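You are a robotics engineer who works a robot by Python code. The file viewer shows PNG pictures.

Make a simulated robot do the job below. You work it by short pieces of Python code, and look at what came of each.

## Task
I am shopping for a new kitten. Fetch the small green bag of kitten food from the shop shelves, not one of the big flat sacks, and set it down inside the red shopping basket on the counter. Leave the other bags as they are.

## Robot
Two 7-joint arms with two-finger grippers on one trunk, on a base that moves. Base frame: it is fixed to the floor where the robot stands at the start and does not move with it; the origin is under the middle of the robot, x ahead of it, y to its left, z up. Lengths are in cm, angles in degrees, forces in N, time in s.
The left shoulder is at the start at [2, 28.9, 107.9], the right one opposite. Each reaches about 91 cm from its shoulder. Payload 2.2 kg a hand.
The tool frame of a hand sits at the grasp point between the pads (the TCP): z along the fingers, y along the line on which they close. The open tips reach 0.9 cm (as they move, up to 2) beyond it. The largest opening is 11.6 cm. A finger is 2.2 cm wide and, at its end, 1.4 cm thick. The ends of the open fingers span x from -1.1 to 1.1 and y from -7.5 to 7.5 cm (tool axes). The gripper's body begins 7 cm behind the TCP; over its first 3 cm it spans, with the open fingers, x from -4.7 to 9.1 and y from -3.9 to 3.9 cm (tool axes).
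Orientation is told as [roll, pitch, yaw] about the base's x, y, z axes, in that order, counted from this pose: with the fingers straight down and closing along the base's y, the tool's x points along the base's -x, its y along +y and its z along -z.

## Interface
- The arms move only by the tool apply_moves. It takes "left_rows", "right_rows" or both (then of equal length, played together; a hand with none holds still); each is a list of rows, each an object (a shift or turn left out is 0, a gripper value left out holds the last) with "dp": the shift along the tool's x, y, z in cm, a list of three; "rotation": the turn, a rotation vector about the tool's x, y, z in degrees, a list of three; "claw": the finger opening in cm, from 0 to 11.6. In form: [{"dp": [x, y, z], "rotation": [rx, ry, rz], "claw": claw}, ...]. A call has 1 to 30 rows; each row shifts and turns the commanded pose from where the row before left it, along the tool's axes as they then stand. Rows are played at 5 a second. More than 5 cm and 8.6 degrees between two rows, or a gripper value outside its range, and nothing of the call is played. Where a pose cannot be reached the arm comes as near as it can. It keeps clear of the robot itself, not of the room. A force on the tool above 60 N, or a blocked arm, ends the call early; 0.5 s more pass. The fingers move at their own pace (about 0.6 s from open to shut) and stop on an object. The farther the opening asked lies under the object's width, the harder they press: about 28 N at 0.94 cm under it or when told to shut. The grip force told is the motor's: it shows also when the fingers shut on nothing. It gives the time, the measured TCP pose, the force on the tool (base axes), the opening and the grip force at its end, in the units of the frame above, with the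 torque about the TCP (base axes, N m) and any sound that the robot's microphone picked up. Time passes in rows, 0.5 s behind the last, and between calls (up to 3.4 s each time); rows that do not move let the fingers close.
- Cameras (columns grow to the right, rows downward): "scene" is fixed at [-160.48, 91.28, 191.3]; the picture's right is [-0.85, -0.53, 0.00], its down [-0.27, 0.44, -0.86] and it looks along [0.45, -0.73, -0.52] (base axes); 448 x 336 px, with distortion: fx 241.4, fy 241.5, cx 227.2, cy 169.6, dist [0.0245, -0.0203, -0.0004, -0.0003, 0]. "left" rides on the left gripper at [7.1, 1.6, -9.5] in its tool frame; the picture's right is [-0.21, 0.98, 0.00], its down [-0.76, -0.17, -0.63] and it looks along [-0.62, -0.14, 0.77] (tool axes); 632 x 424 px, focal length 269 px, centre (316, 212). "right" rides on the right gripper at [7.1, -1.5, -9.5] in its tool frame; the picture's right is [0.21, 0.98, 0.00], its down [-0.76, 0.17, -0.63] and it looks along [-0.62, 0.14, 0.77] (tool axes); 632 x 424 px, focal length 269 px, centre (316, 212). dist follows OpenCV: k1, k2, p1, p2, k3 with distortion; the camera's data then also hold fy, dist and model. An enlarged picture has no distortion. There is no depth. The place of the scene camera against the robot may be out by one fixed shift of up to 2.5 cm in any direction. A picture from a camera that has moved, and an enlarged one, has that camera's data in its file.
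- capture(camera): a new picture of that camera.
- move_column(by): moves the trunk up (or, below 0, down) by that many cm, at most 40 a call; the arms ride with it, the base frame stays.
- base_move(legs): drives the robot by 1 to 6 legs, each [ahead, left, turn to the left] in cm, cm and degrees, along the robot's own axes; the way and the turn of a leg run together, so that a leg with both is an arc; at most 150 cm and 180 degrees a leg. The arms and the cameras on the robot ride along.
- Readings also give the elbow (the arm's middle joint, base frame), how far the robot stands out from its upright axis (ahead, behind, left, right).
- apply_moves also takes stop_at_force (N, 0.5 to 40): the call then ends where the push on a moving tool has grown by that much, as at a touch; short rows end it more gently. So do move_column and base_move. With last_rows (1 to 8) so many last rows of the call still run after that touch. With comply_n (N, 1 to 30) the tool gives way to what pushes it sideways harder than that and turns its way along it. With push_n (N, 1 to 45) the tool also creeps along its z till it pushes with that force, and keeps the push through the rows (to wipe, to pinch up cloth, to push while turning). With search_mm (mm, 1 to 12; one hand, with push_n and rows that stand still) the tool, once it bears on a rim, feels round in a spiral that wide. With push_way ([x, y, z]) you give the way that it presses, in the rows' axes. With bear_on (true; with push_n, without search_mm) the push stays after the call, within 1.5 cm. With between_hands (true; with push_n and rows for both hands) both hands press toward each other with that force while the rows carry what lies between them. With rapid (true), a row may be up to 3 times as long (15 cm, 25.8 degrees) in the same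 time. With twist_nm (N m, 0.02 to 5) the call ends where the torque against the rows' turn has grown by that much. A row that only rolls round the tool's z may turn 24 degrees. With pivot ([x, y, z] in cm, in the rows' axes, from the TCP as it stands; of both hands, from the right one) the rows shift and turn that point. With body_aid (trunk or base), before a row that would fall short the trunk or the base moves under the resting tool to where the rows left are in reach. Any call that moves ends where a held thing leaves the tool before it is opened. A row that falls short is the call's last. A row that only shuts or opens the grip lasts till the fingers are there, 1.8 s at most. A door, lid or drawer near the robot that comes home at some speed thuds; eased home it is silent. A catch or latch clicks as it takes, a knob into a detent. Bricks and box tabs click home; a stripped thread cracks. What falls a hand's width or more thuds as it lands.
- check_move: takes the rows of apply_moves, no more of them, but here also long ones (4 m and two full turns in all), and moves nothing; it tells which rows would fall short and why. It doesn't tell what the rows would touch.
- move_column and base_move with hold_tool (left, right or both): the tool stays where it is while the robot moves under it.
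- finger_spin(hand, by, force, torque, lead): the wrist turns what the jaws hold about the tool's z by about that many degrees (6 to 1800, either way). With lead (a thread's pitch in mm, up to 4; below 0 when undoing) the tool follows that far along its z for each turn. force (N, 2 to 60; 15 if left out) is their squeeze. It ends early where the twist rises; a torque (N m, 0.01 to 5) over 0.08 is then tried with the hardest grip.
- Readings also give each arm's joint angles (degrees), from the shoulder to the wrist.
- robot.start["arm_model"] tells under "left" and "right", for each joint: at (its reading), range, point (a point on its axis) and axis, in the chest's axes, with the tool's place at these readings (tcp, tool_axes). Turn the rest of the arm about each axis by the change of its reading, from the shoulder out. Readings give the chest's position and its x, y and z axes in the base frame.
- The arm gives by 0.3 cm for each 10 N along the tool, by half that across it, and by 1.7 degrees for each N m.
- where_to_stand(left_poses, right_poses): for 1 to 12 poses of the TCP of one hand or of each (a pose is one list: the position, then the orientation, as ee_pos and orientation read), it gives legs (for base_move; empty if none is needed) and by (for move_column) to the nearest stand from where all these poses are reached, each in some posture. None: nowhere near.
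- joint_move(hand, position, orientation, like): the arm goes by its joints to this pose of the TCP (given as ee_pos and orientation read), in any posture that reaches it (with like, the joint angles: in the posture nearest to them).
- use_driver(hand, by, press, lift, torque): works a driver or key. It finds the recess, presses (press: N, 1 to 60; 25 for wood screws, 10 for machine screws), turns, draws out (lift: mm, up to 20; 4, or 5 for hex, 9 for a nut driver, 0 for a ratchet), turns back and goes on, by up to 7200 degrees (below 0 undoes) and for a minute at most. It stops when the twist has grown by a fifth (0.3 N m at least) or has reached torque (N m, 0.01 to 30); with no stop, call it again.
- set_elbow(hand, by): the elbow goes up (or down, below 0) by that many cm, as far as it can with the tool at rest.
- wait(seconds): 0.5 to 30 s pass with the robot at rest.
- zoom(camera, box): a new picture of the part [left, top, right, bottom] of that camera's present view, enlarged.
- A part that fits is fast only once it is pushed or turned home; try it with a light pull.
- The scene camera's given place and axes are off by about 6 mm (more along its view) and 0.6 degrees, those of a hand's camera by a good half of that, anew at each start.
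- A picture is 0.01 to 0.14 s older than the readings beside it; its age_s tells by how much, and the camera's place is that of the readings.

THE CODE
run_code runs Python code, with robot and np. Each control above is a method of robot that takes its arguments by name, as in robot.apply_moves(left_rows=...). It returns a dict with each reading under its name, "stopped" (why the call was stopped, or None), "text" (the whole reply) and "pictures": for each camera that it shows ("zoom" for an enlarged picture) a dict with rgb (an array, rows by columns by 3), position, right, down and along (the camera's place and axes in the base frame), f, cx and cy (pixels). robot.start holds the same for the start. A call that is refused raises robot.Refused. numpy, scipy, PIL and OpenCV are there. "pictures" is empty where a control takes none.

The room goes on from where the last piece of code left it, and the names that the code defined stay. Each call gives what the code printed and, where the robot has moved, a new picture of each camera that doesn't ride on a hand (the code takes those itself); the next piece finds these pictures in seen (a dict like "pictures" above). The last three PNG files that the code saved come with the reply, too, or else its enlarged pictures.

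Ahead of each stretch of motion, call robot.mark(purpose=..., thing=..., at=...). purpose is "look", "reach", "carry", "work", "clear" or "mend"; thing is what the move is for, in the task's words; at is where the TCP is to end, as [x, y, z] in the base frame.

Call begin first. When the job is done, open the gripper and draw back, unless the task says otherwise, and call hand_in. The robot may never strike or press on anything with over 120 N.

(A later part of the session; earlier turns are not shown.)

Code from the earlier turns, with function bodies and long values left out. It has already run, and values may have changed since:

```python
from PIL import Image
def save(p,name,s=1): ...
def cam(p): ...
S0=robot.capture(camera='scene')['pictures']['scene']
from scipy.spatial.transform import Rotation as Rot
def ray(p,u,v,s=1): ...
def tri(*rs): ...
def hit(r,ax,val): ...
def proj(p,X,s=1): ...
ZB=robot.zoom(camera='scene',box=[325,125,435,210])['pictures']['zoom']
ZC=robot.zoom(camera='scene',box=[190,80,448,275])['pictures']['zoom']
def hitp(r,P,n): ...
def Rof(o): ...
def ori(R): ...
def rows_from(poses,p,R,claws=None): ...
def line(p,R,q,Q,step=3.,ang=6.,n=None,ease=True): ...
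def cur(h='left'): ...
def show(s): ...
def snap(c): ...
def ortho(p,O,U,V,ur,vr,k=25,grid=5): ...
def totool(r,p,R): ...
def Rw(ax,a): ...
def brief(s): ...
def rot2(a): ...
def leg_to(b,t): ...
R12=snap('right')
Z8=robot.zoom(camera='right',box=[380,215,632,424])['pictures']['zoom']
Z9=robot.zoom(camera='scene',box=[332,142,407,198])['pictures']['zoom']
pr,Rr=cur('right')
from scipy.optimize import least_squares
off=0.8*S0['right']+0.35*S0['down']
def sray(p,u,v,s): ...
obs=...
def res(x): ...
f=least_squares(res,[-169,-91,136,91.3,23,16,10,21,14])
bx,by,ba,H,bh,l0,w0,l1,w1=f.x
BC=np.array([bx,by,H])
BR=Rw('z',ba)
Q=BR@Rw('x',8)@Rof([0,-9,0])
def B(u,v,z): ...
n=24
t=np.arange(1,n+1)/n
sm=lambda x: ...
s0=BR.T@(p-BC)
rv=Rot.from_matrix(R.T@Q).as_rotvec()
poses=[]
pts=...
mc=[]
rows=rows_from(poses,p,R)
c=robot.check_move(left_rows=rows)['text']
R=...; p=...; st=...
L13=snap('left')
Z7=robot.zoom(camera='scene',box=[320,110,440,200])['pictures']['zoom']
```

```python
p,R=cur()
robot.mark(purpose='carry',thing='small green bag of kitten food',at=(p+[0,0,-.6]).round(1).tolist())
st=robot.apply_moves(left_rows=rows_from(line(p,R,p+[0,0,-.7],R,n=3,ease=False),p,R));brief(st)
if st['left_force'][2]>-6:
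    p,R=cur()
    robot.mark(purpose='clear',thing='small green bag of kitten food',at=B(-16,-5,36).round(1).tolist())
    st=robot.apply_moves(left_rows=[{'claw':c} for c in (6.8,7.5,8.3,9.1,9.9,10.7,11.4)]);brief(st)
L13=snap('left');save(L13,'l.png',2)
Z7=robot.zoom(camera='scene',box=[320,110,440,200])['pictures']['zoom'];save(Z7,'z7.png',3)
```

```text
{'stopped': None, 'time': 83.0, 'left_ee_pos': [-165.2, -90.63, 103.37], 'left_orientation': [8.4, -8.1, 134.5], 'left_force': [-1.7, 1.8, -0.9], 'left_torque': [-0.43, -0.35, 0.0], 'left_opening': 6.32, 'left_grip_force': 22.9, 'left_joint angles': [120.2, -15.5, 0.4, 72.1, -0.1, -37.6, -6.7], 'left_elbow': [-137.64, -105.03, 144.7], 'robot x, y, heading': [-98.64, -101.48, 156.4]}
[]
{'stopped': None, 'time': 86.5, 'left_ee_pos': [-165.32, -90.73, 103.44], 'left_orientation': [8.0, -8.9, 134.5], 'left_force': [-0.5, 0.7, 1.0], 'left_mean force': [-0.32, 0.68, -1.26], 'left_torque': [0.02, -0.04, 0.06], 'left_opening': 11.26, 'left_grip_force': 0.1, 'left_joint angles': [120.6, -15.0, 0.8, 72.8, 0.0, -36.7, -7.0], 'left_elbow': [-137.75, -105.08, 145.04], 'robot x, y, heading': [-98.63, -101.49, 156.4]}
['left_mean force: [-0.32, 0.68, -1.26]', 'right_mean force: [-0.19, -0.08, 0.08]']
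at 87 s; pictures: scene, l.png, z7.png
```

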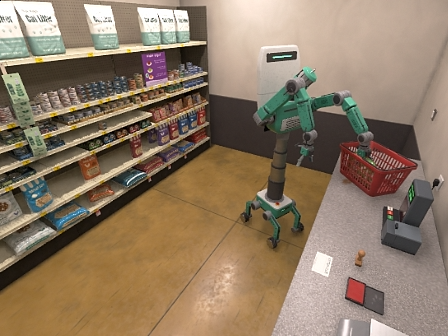

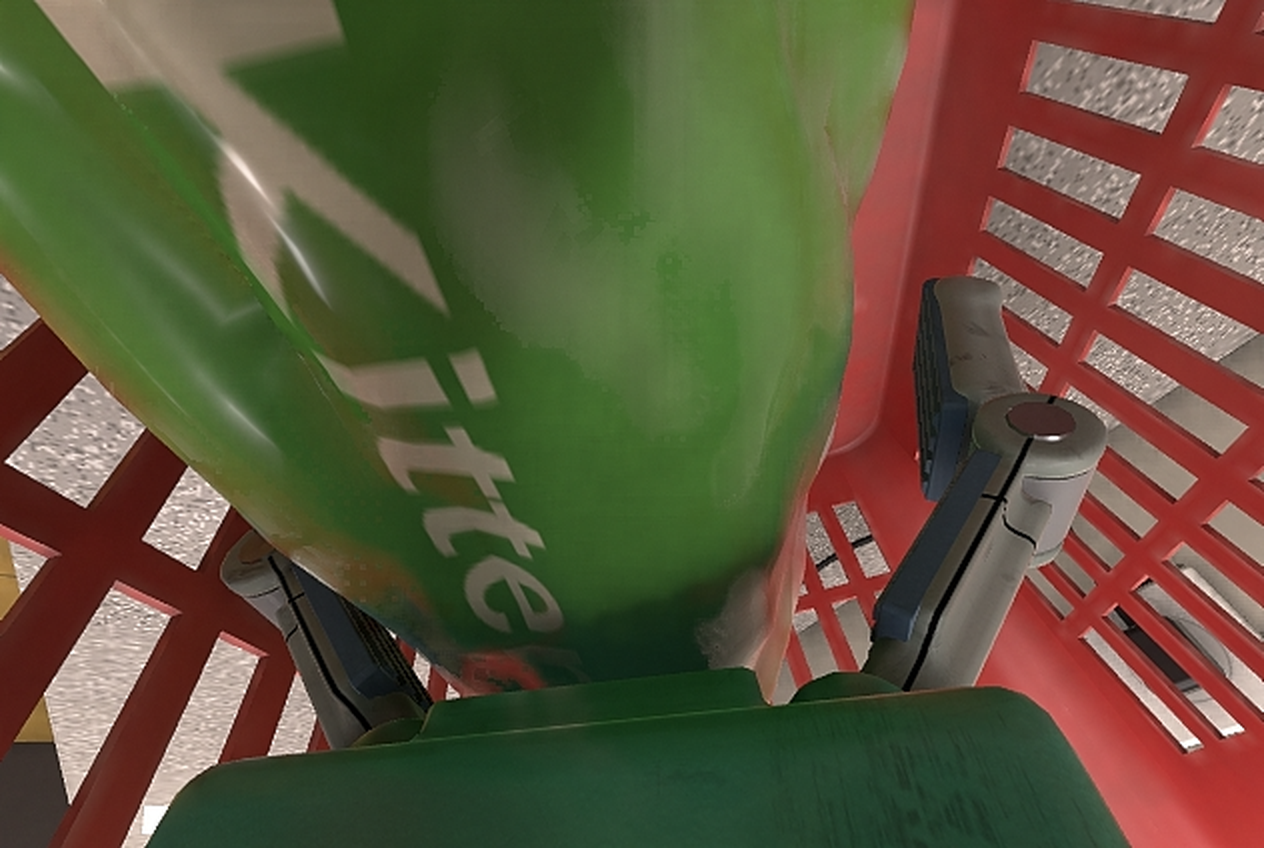

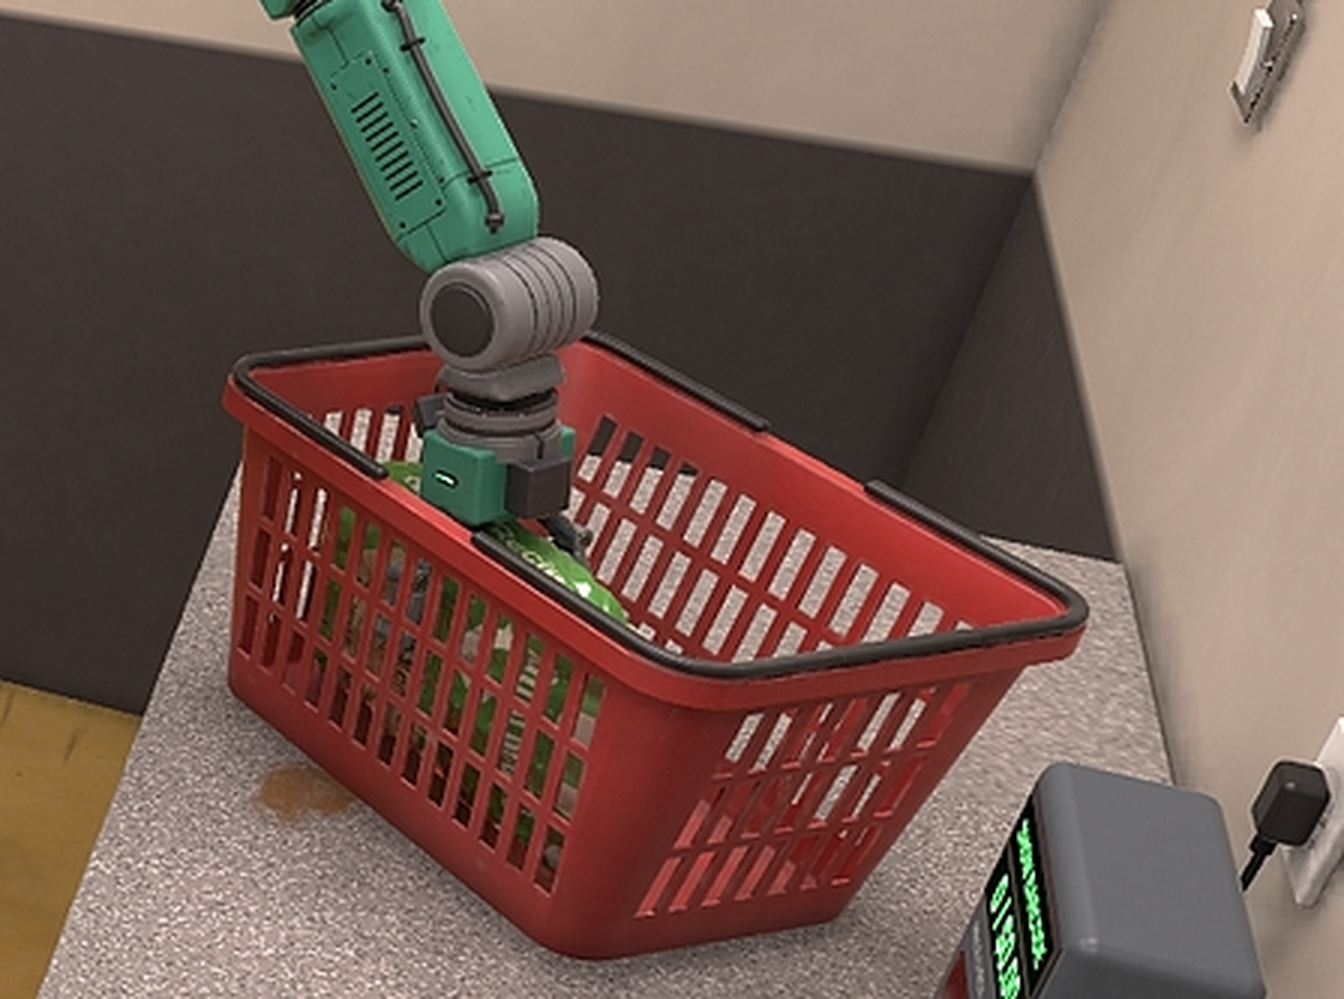

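```python
p,R=cur();s0=BR.T@(p-BC)
path=[(0,-.1,.6),(0,-.2,1.4),(-.1,-.3,2.3),(-.2,-.4,3.2),(-.3,-.5,4.2),(-.4,-.6,5.2),(-.5,-.6,6.4),(-.6,-.6,8),(-.8,-.5,10),(-1.2,-.3,12.5),(-2,0,15.3),(-3.3,.4,18),(-5.2,.8,20.5),(-7.5,1.2,22.5),(-9.7,1.5,23.8),(-11.3,1.7,24.6),(-12,1.8,25)]
poses=[(B(*(s0+d)),R) for d in np.array(path)]
rows=rows_from(poses,p,R);c=robot.check_move(left_rows=rows)['text'];print(c)
if 'every row' in c:
    robot.mark(purpose='clear',thing='small green bag of kitten food',at=poses[-1][0].round(1).tolist())
    st=robot.apply_moves(left_rows=rows);show(st)
L14=snap('left');save(L14,'l.png',2)
Z7=robot.zoom(camera='scene',box=[320,110,440,200])['pictures']['zoom'];save(Z7,'z7.png',3)
S1=snap('scene');save(S1,'s.png',3)
```

```text
every row is in reach
time: 91.3
left_ee_pos: [-157.96, -100.41, 127.57]
left_orientation: [7.9, -8.9, 134.5]
left_force: [-0.3, -0.4, 0.4]
left_torque: [-0.01, 0.01, -0.01]
left_opening: 11.26
left_grip_force: 0.1
left_joint angles: [156.9, -7.2, 4.2, 95.1, -0.9, -50.5, -13.4]
left_elbow: [-125.89, -115.92, 161.6]
right_ee_pos: [-129.32, -65.08, 106.43]
right_orientation: [0.0, 0.1, 156.1]
right_force: [-0.1, 0.2, -0.2]
right_torque: [-0.01, -0.03, 0.03]
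right_opening: 11.42
right_grip_force: 0.1
right_joint angles: [143.9, -7.1, 9.0, 119.2, 0.9, -24.0, 10.6]
right_elbow: [-112.79, -68.91, 157.09]
left joints allow a turn about the tool's z of: [200.0, -60.0]
trunk travel left (down, up): [-43.9, 5.1]
robot x, y, heading: [-98.62, -101.49, 156.4]
stands out: [58.2, 30.6, 35.3, 35.2]
chest position: [-99.25, -101.05, 129.38]
chest axes: [[-0.9151, 0.4032, -0.0039], [-0.4032, -0.9151, -0.0001], [-0.0036, 0.0015, 1.0]]
at 91 s; pictures: scene, l.png, z7.png, s.png
```

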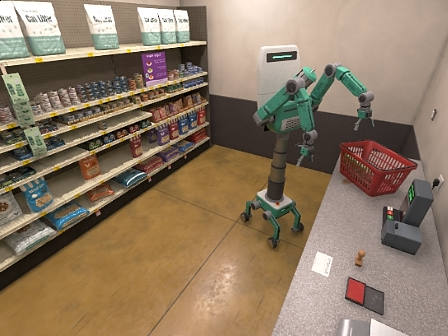

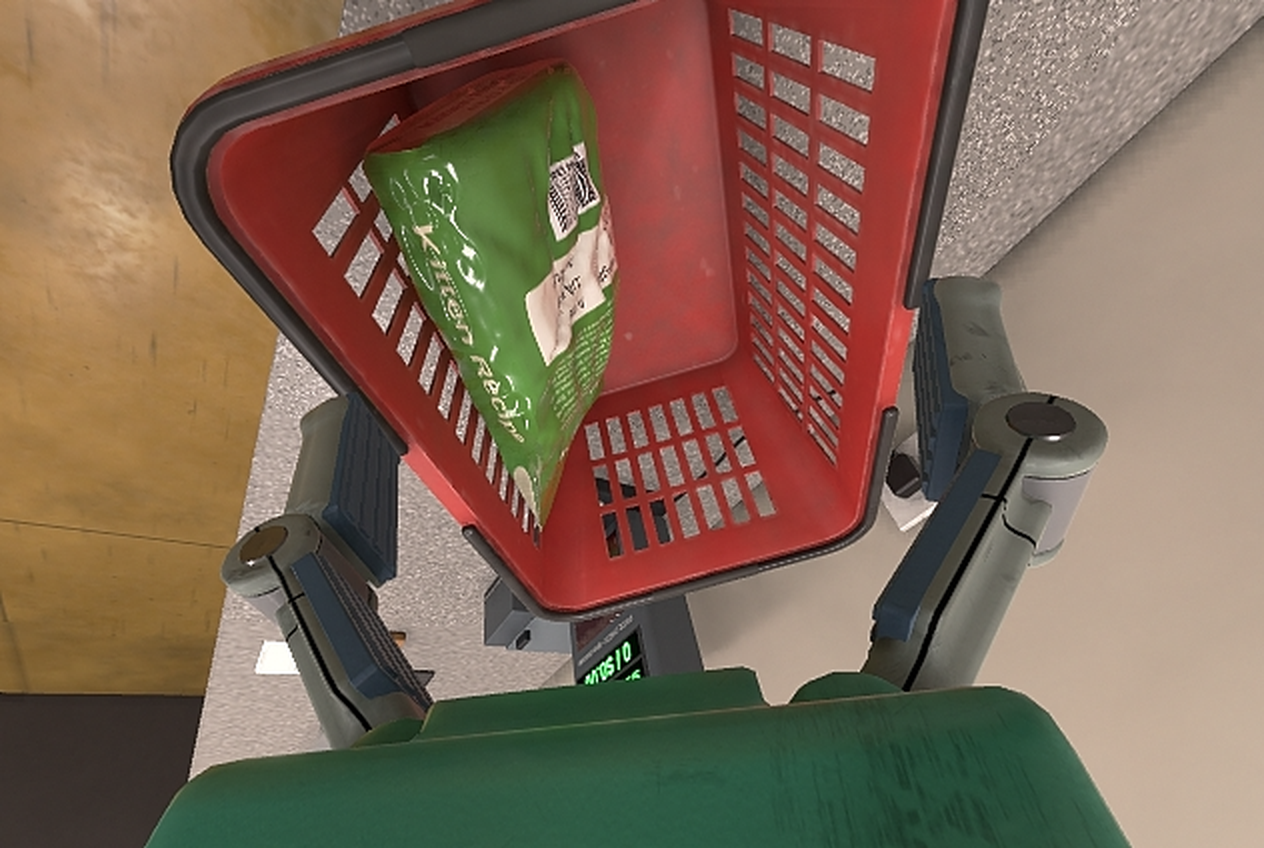

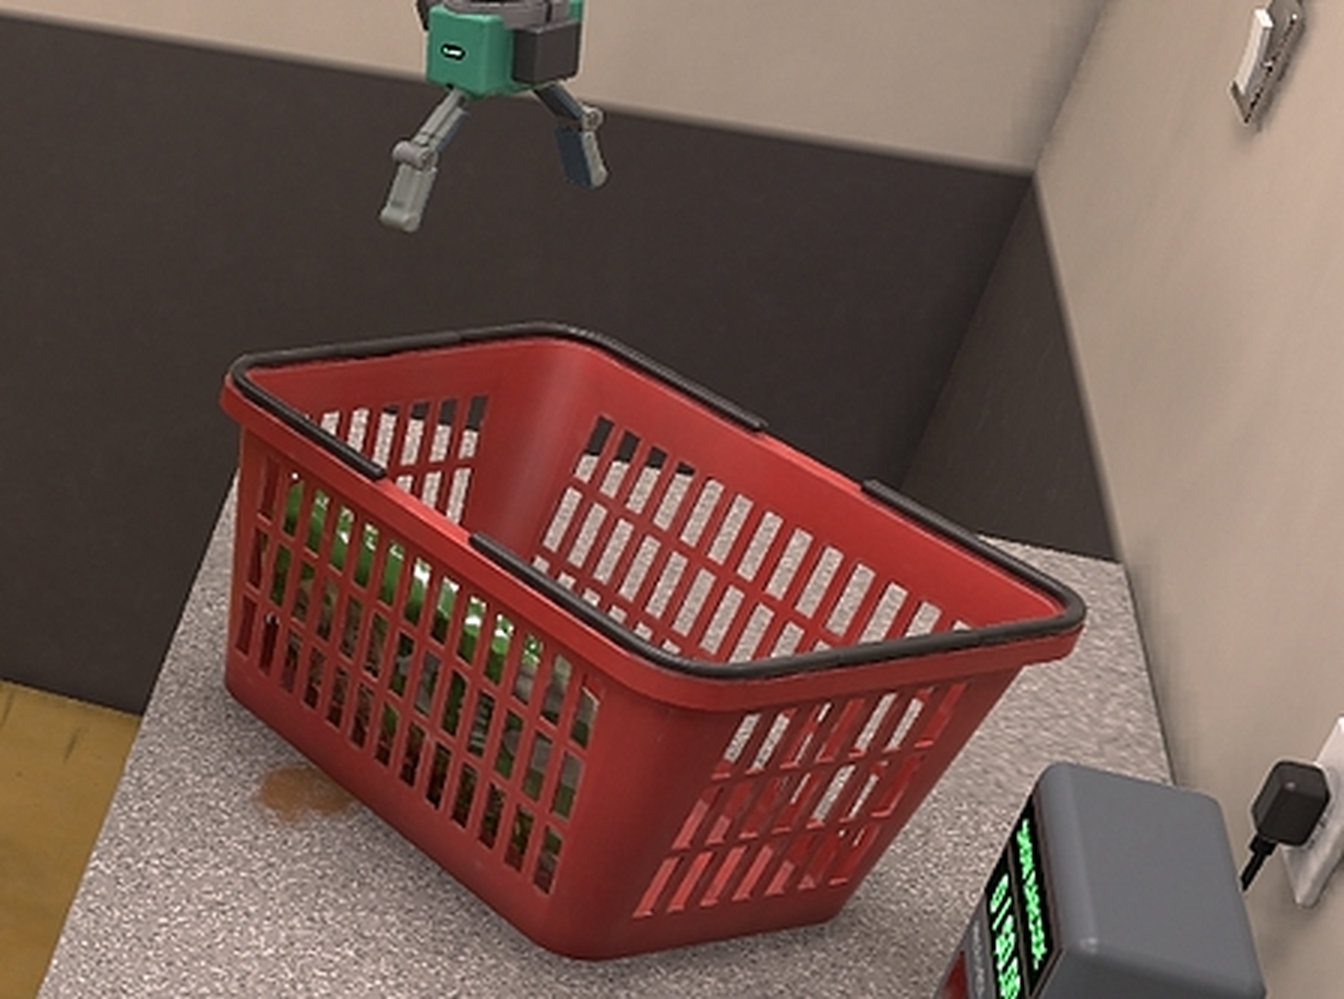

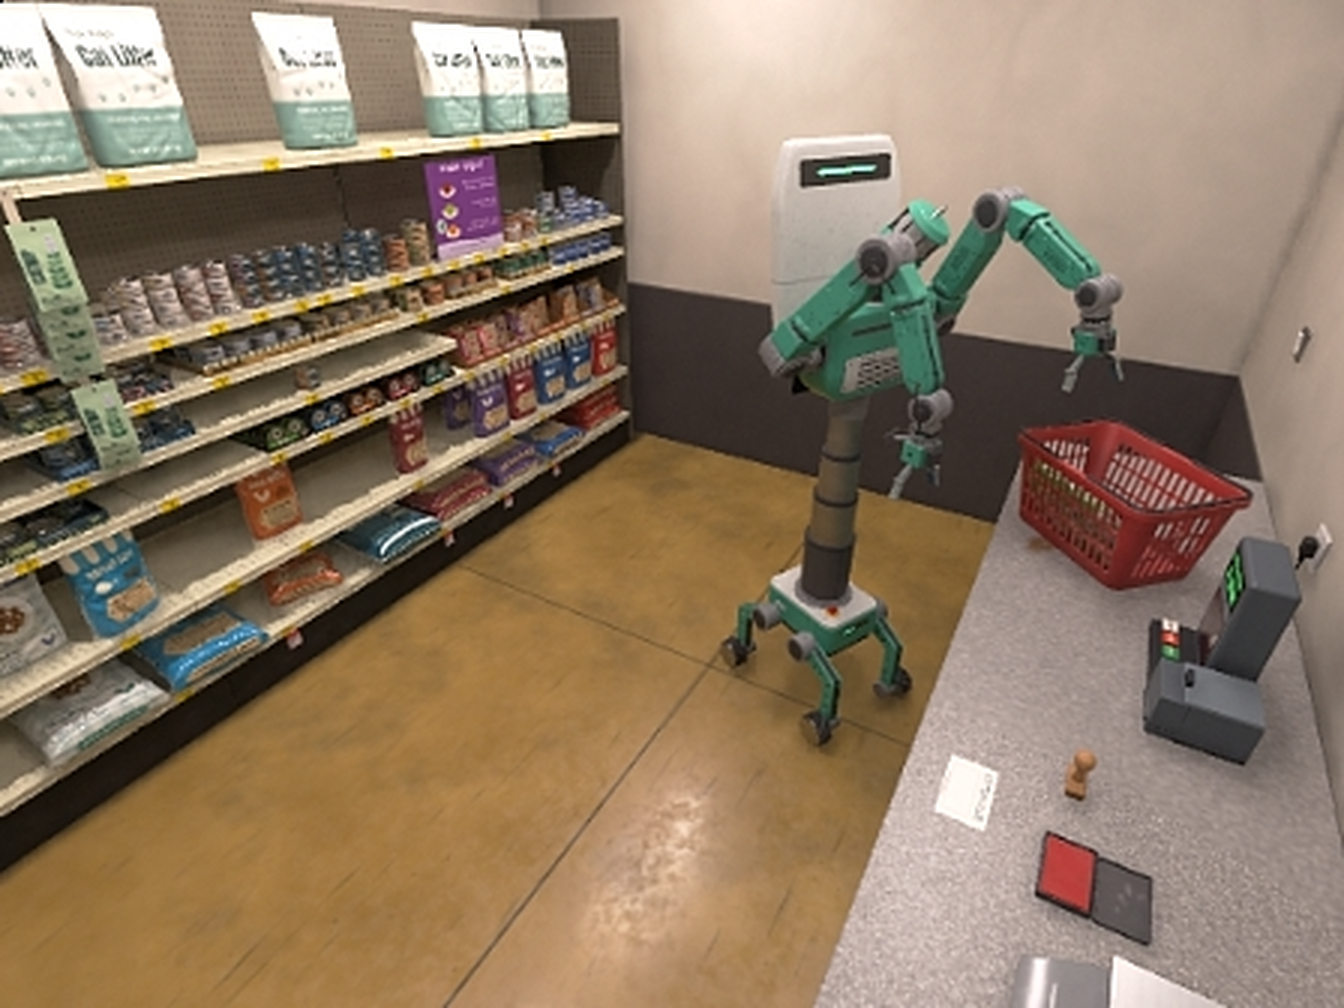

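```python
st=robot.wait(seconds=2);brief(st)
L15=snap('left')
Image.fromarray(np.hstack([L14['rgb'],L15['rgb']])).save('l.png')
```

```text
{'stopped': None, 'time': 93.3, 'left_ee_pos': [-157.96, -100.41, 127.57], 'left_orientation': [8.0, -8.9, 134.5], 'left_force': [0.3, -0.3, 0.0], 'left_mean force': [0.16, 0.07, 0.01], 'left_torque': [-0.01, -0.03, 0.04], 'left_opening': 11.26, 'left_grip_force': 0.1, 'left_joint angles': [156.9, -7.2, 4.2, 95.1, -0.9, -50.5, -13.4], 'left_elbow': [-125.71, -115.44, 161.35], 'robot x, y, heading': [-98.63, -101.49, 156.4]}
['left_mean force: [0.16, 0.07, 0.01]', 'right_mean force: [-0.04, 0.15, 0.06]']
at 93 s; pictures: scene, l.png
```

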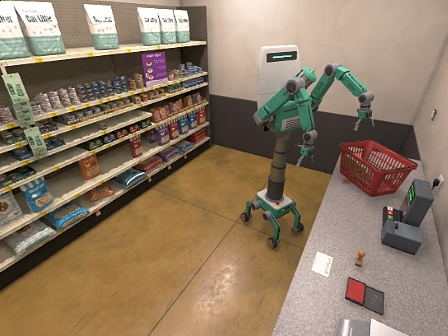

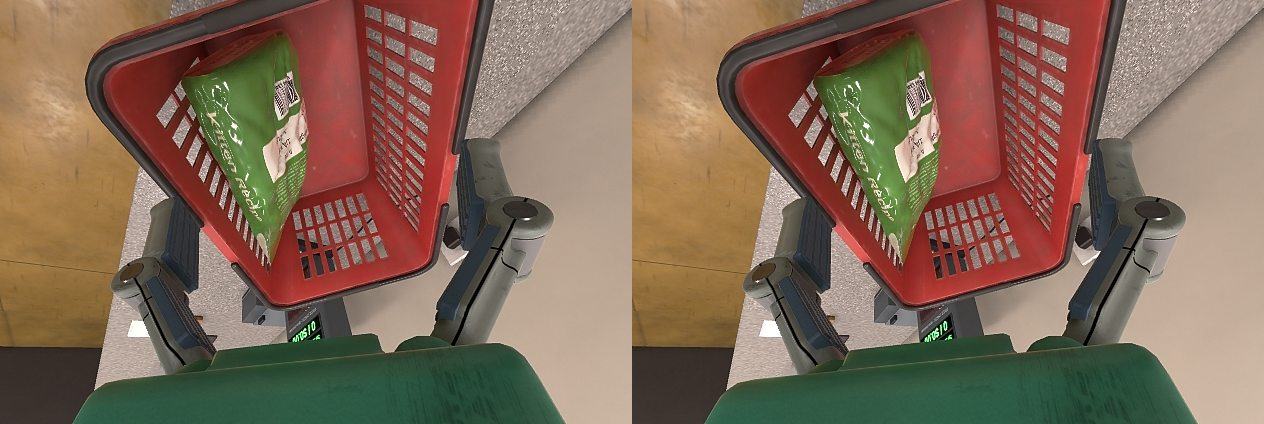

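Request:
hand_in()

```text
Handed in.
```

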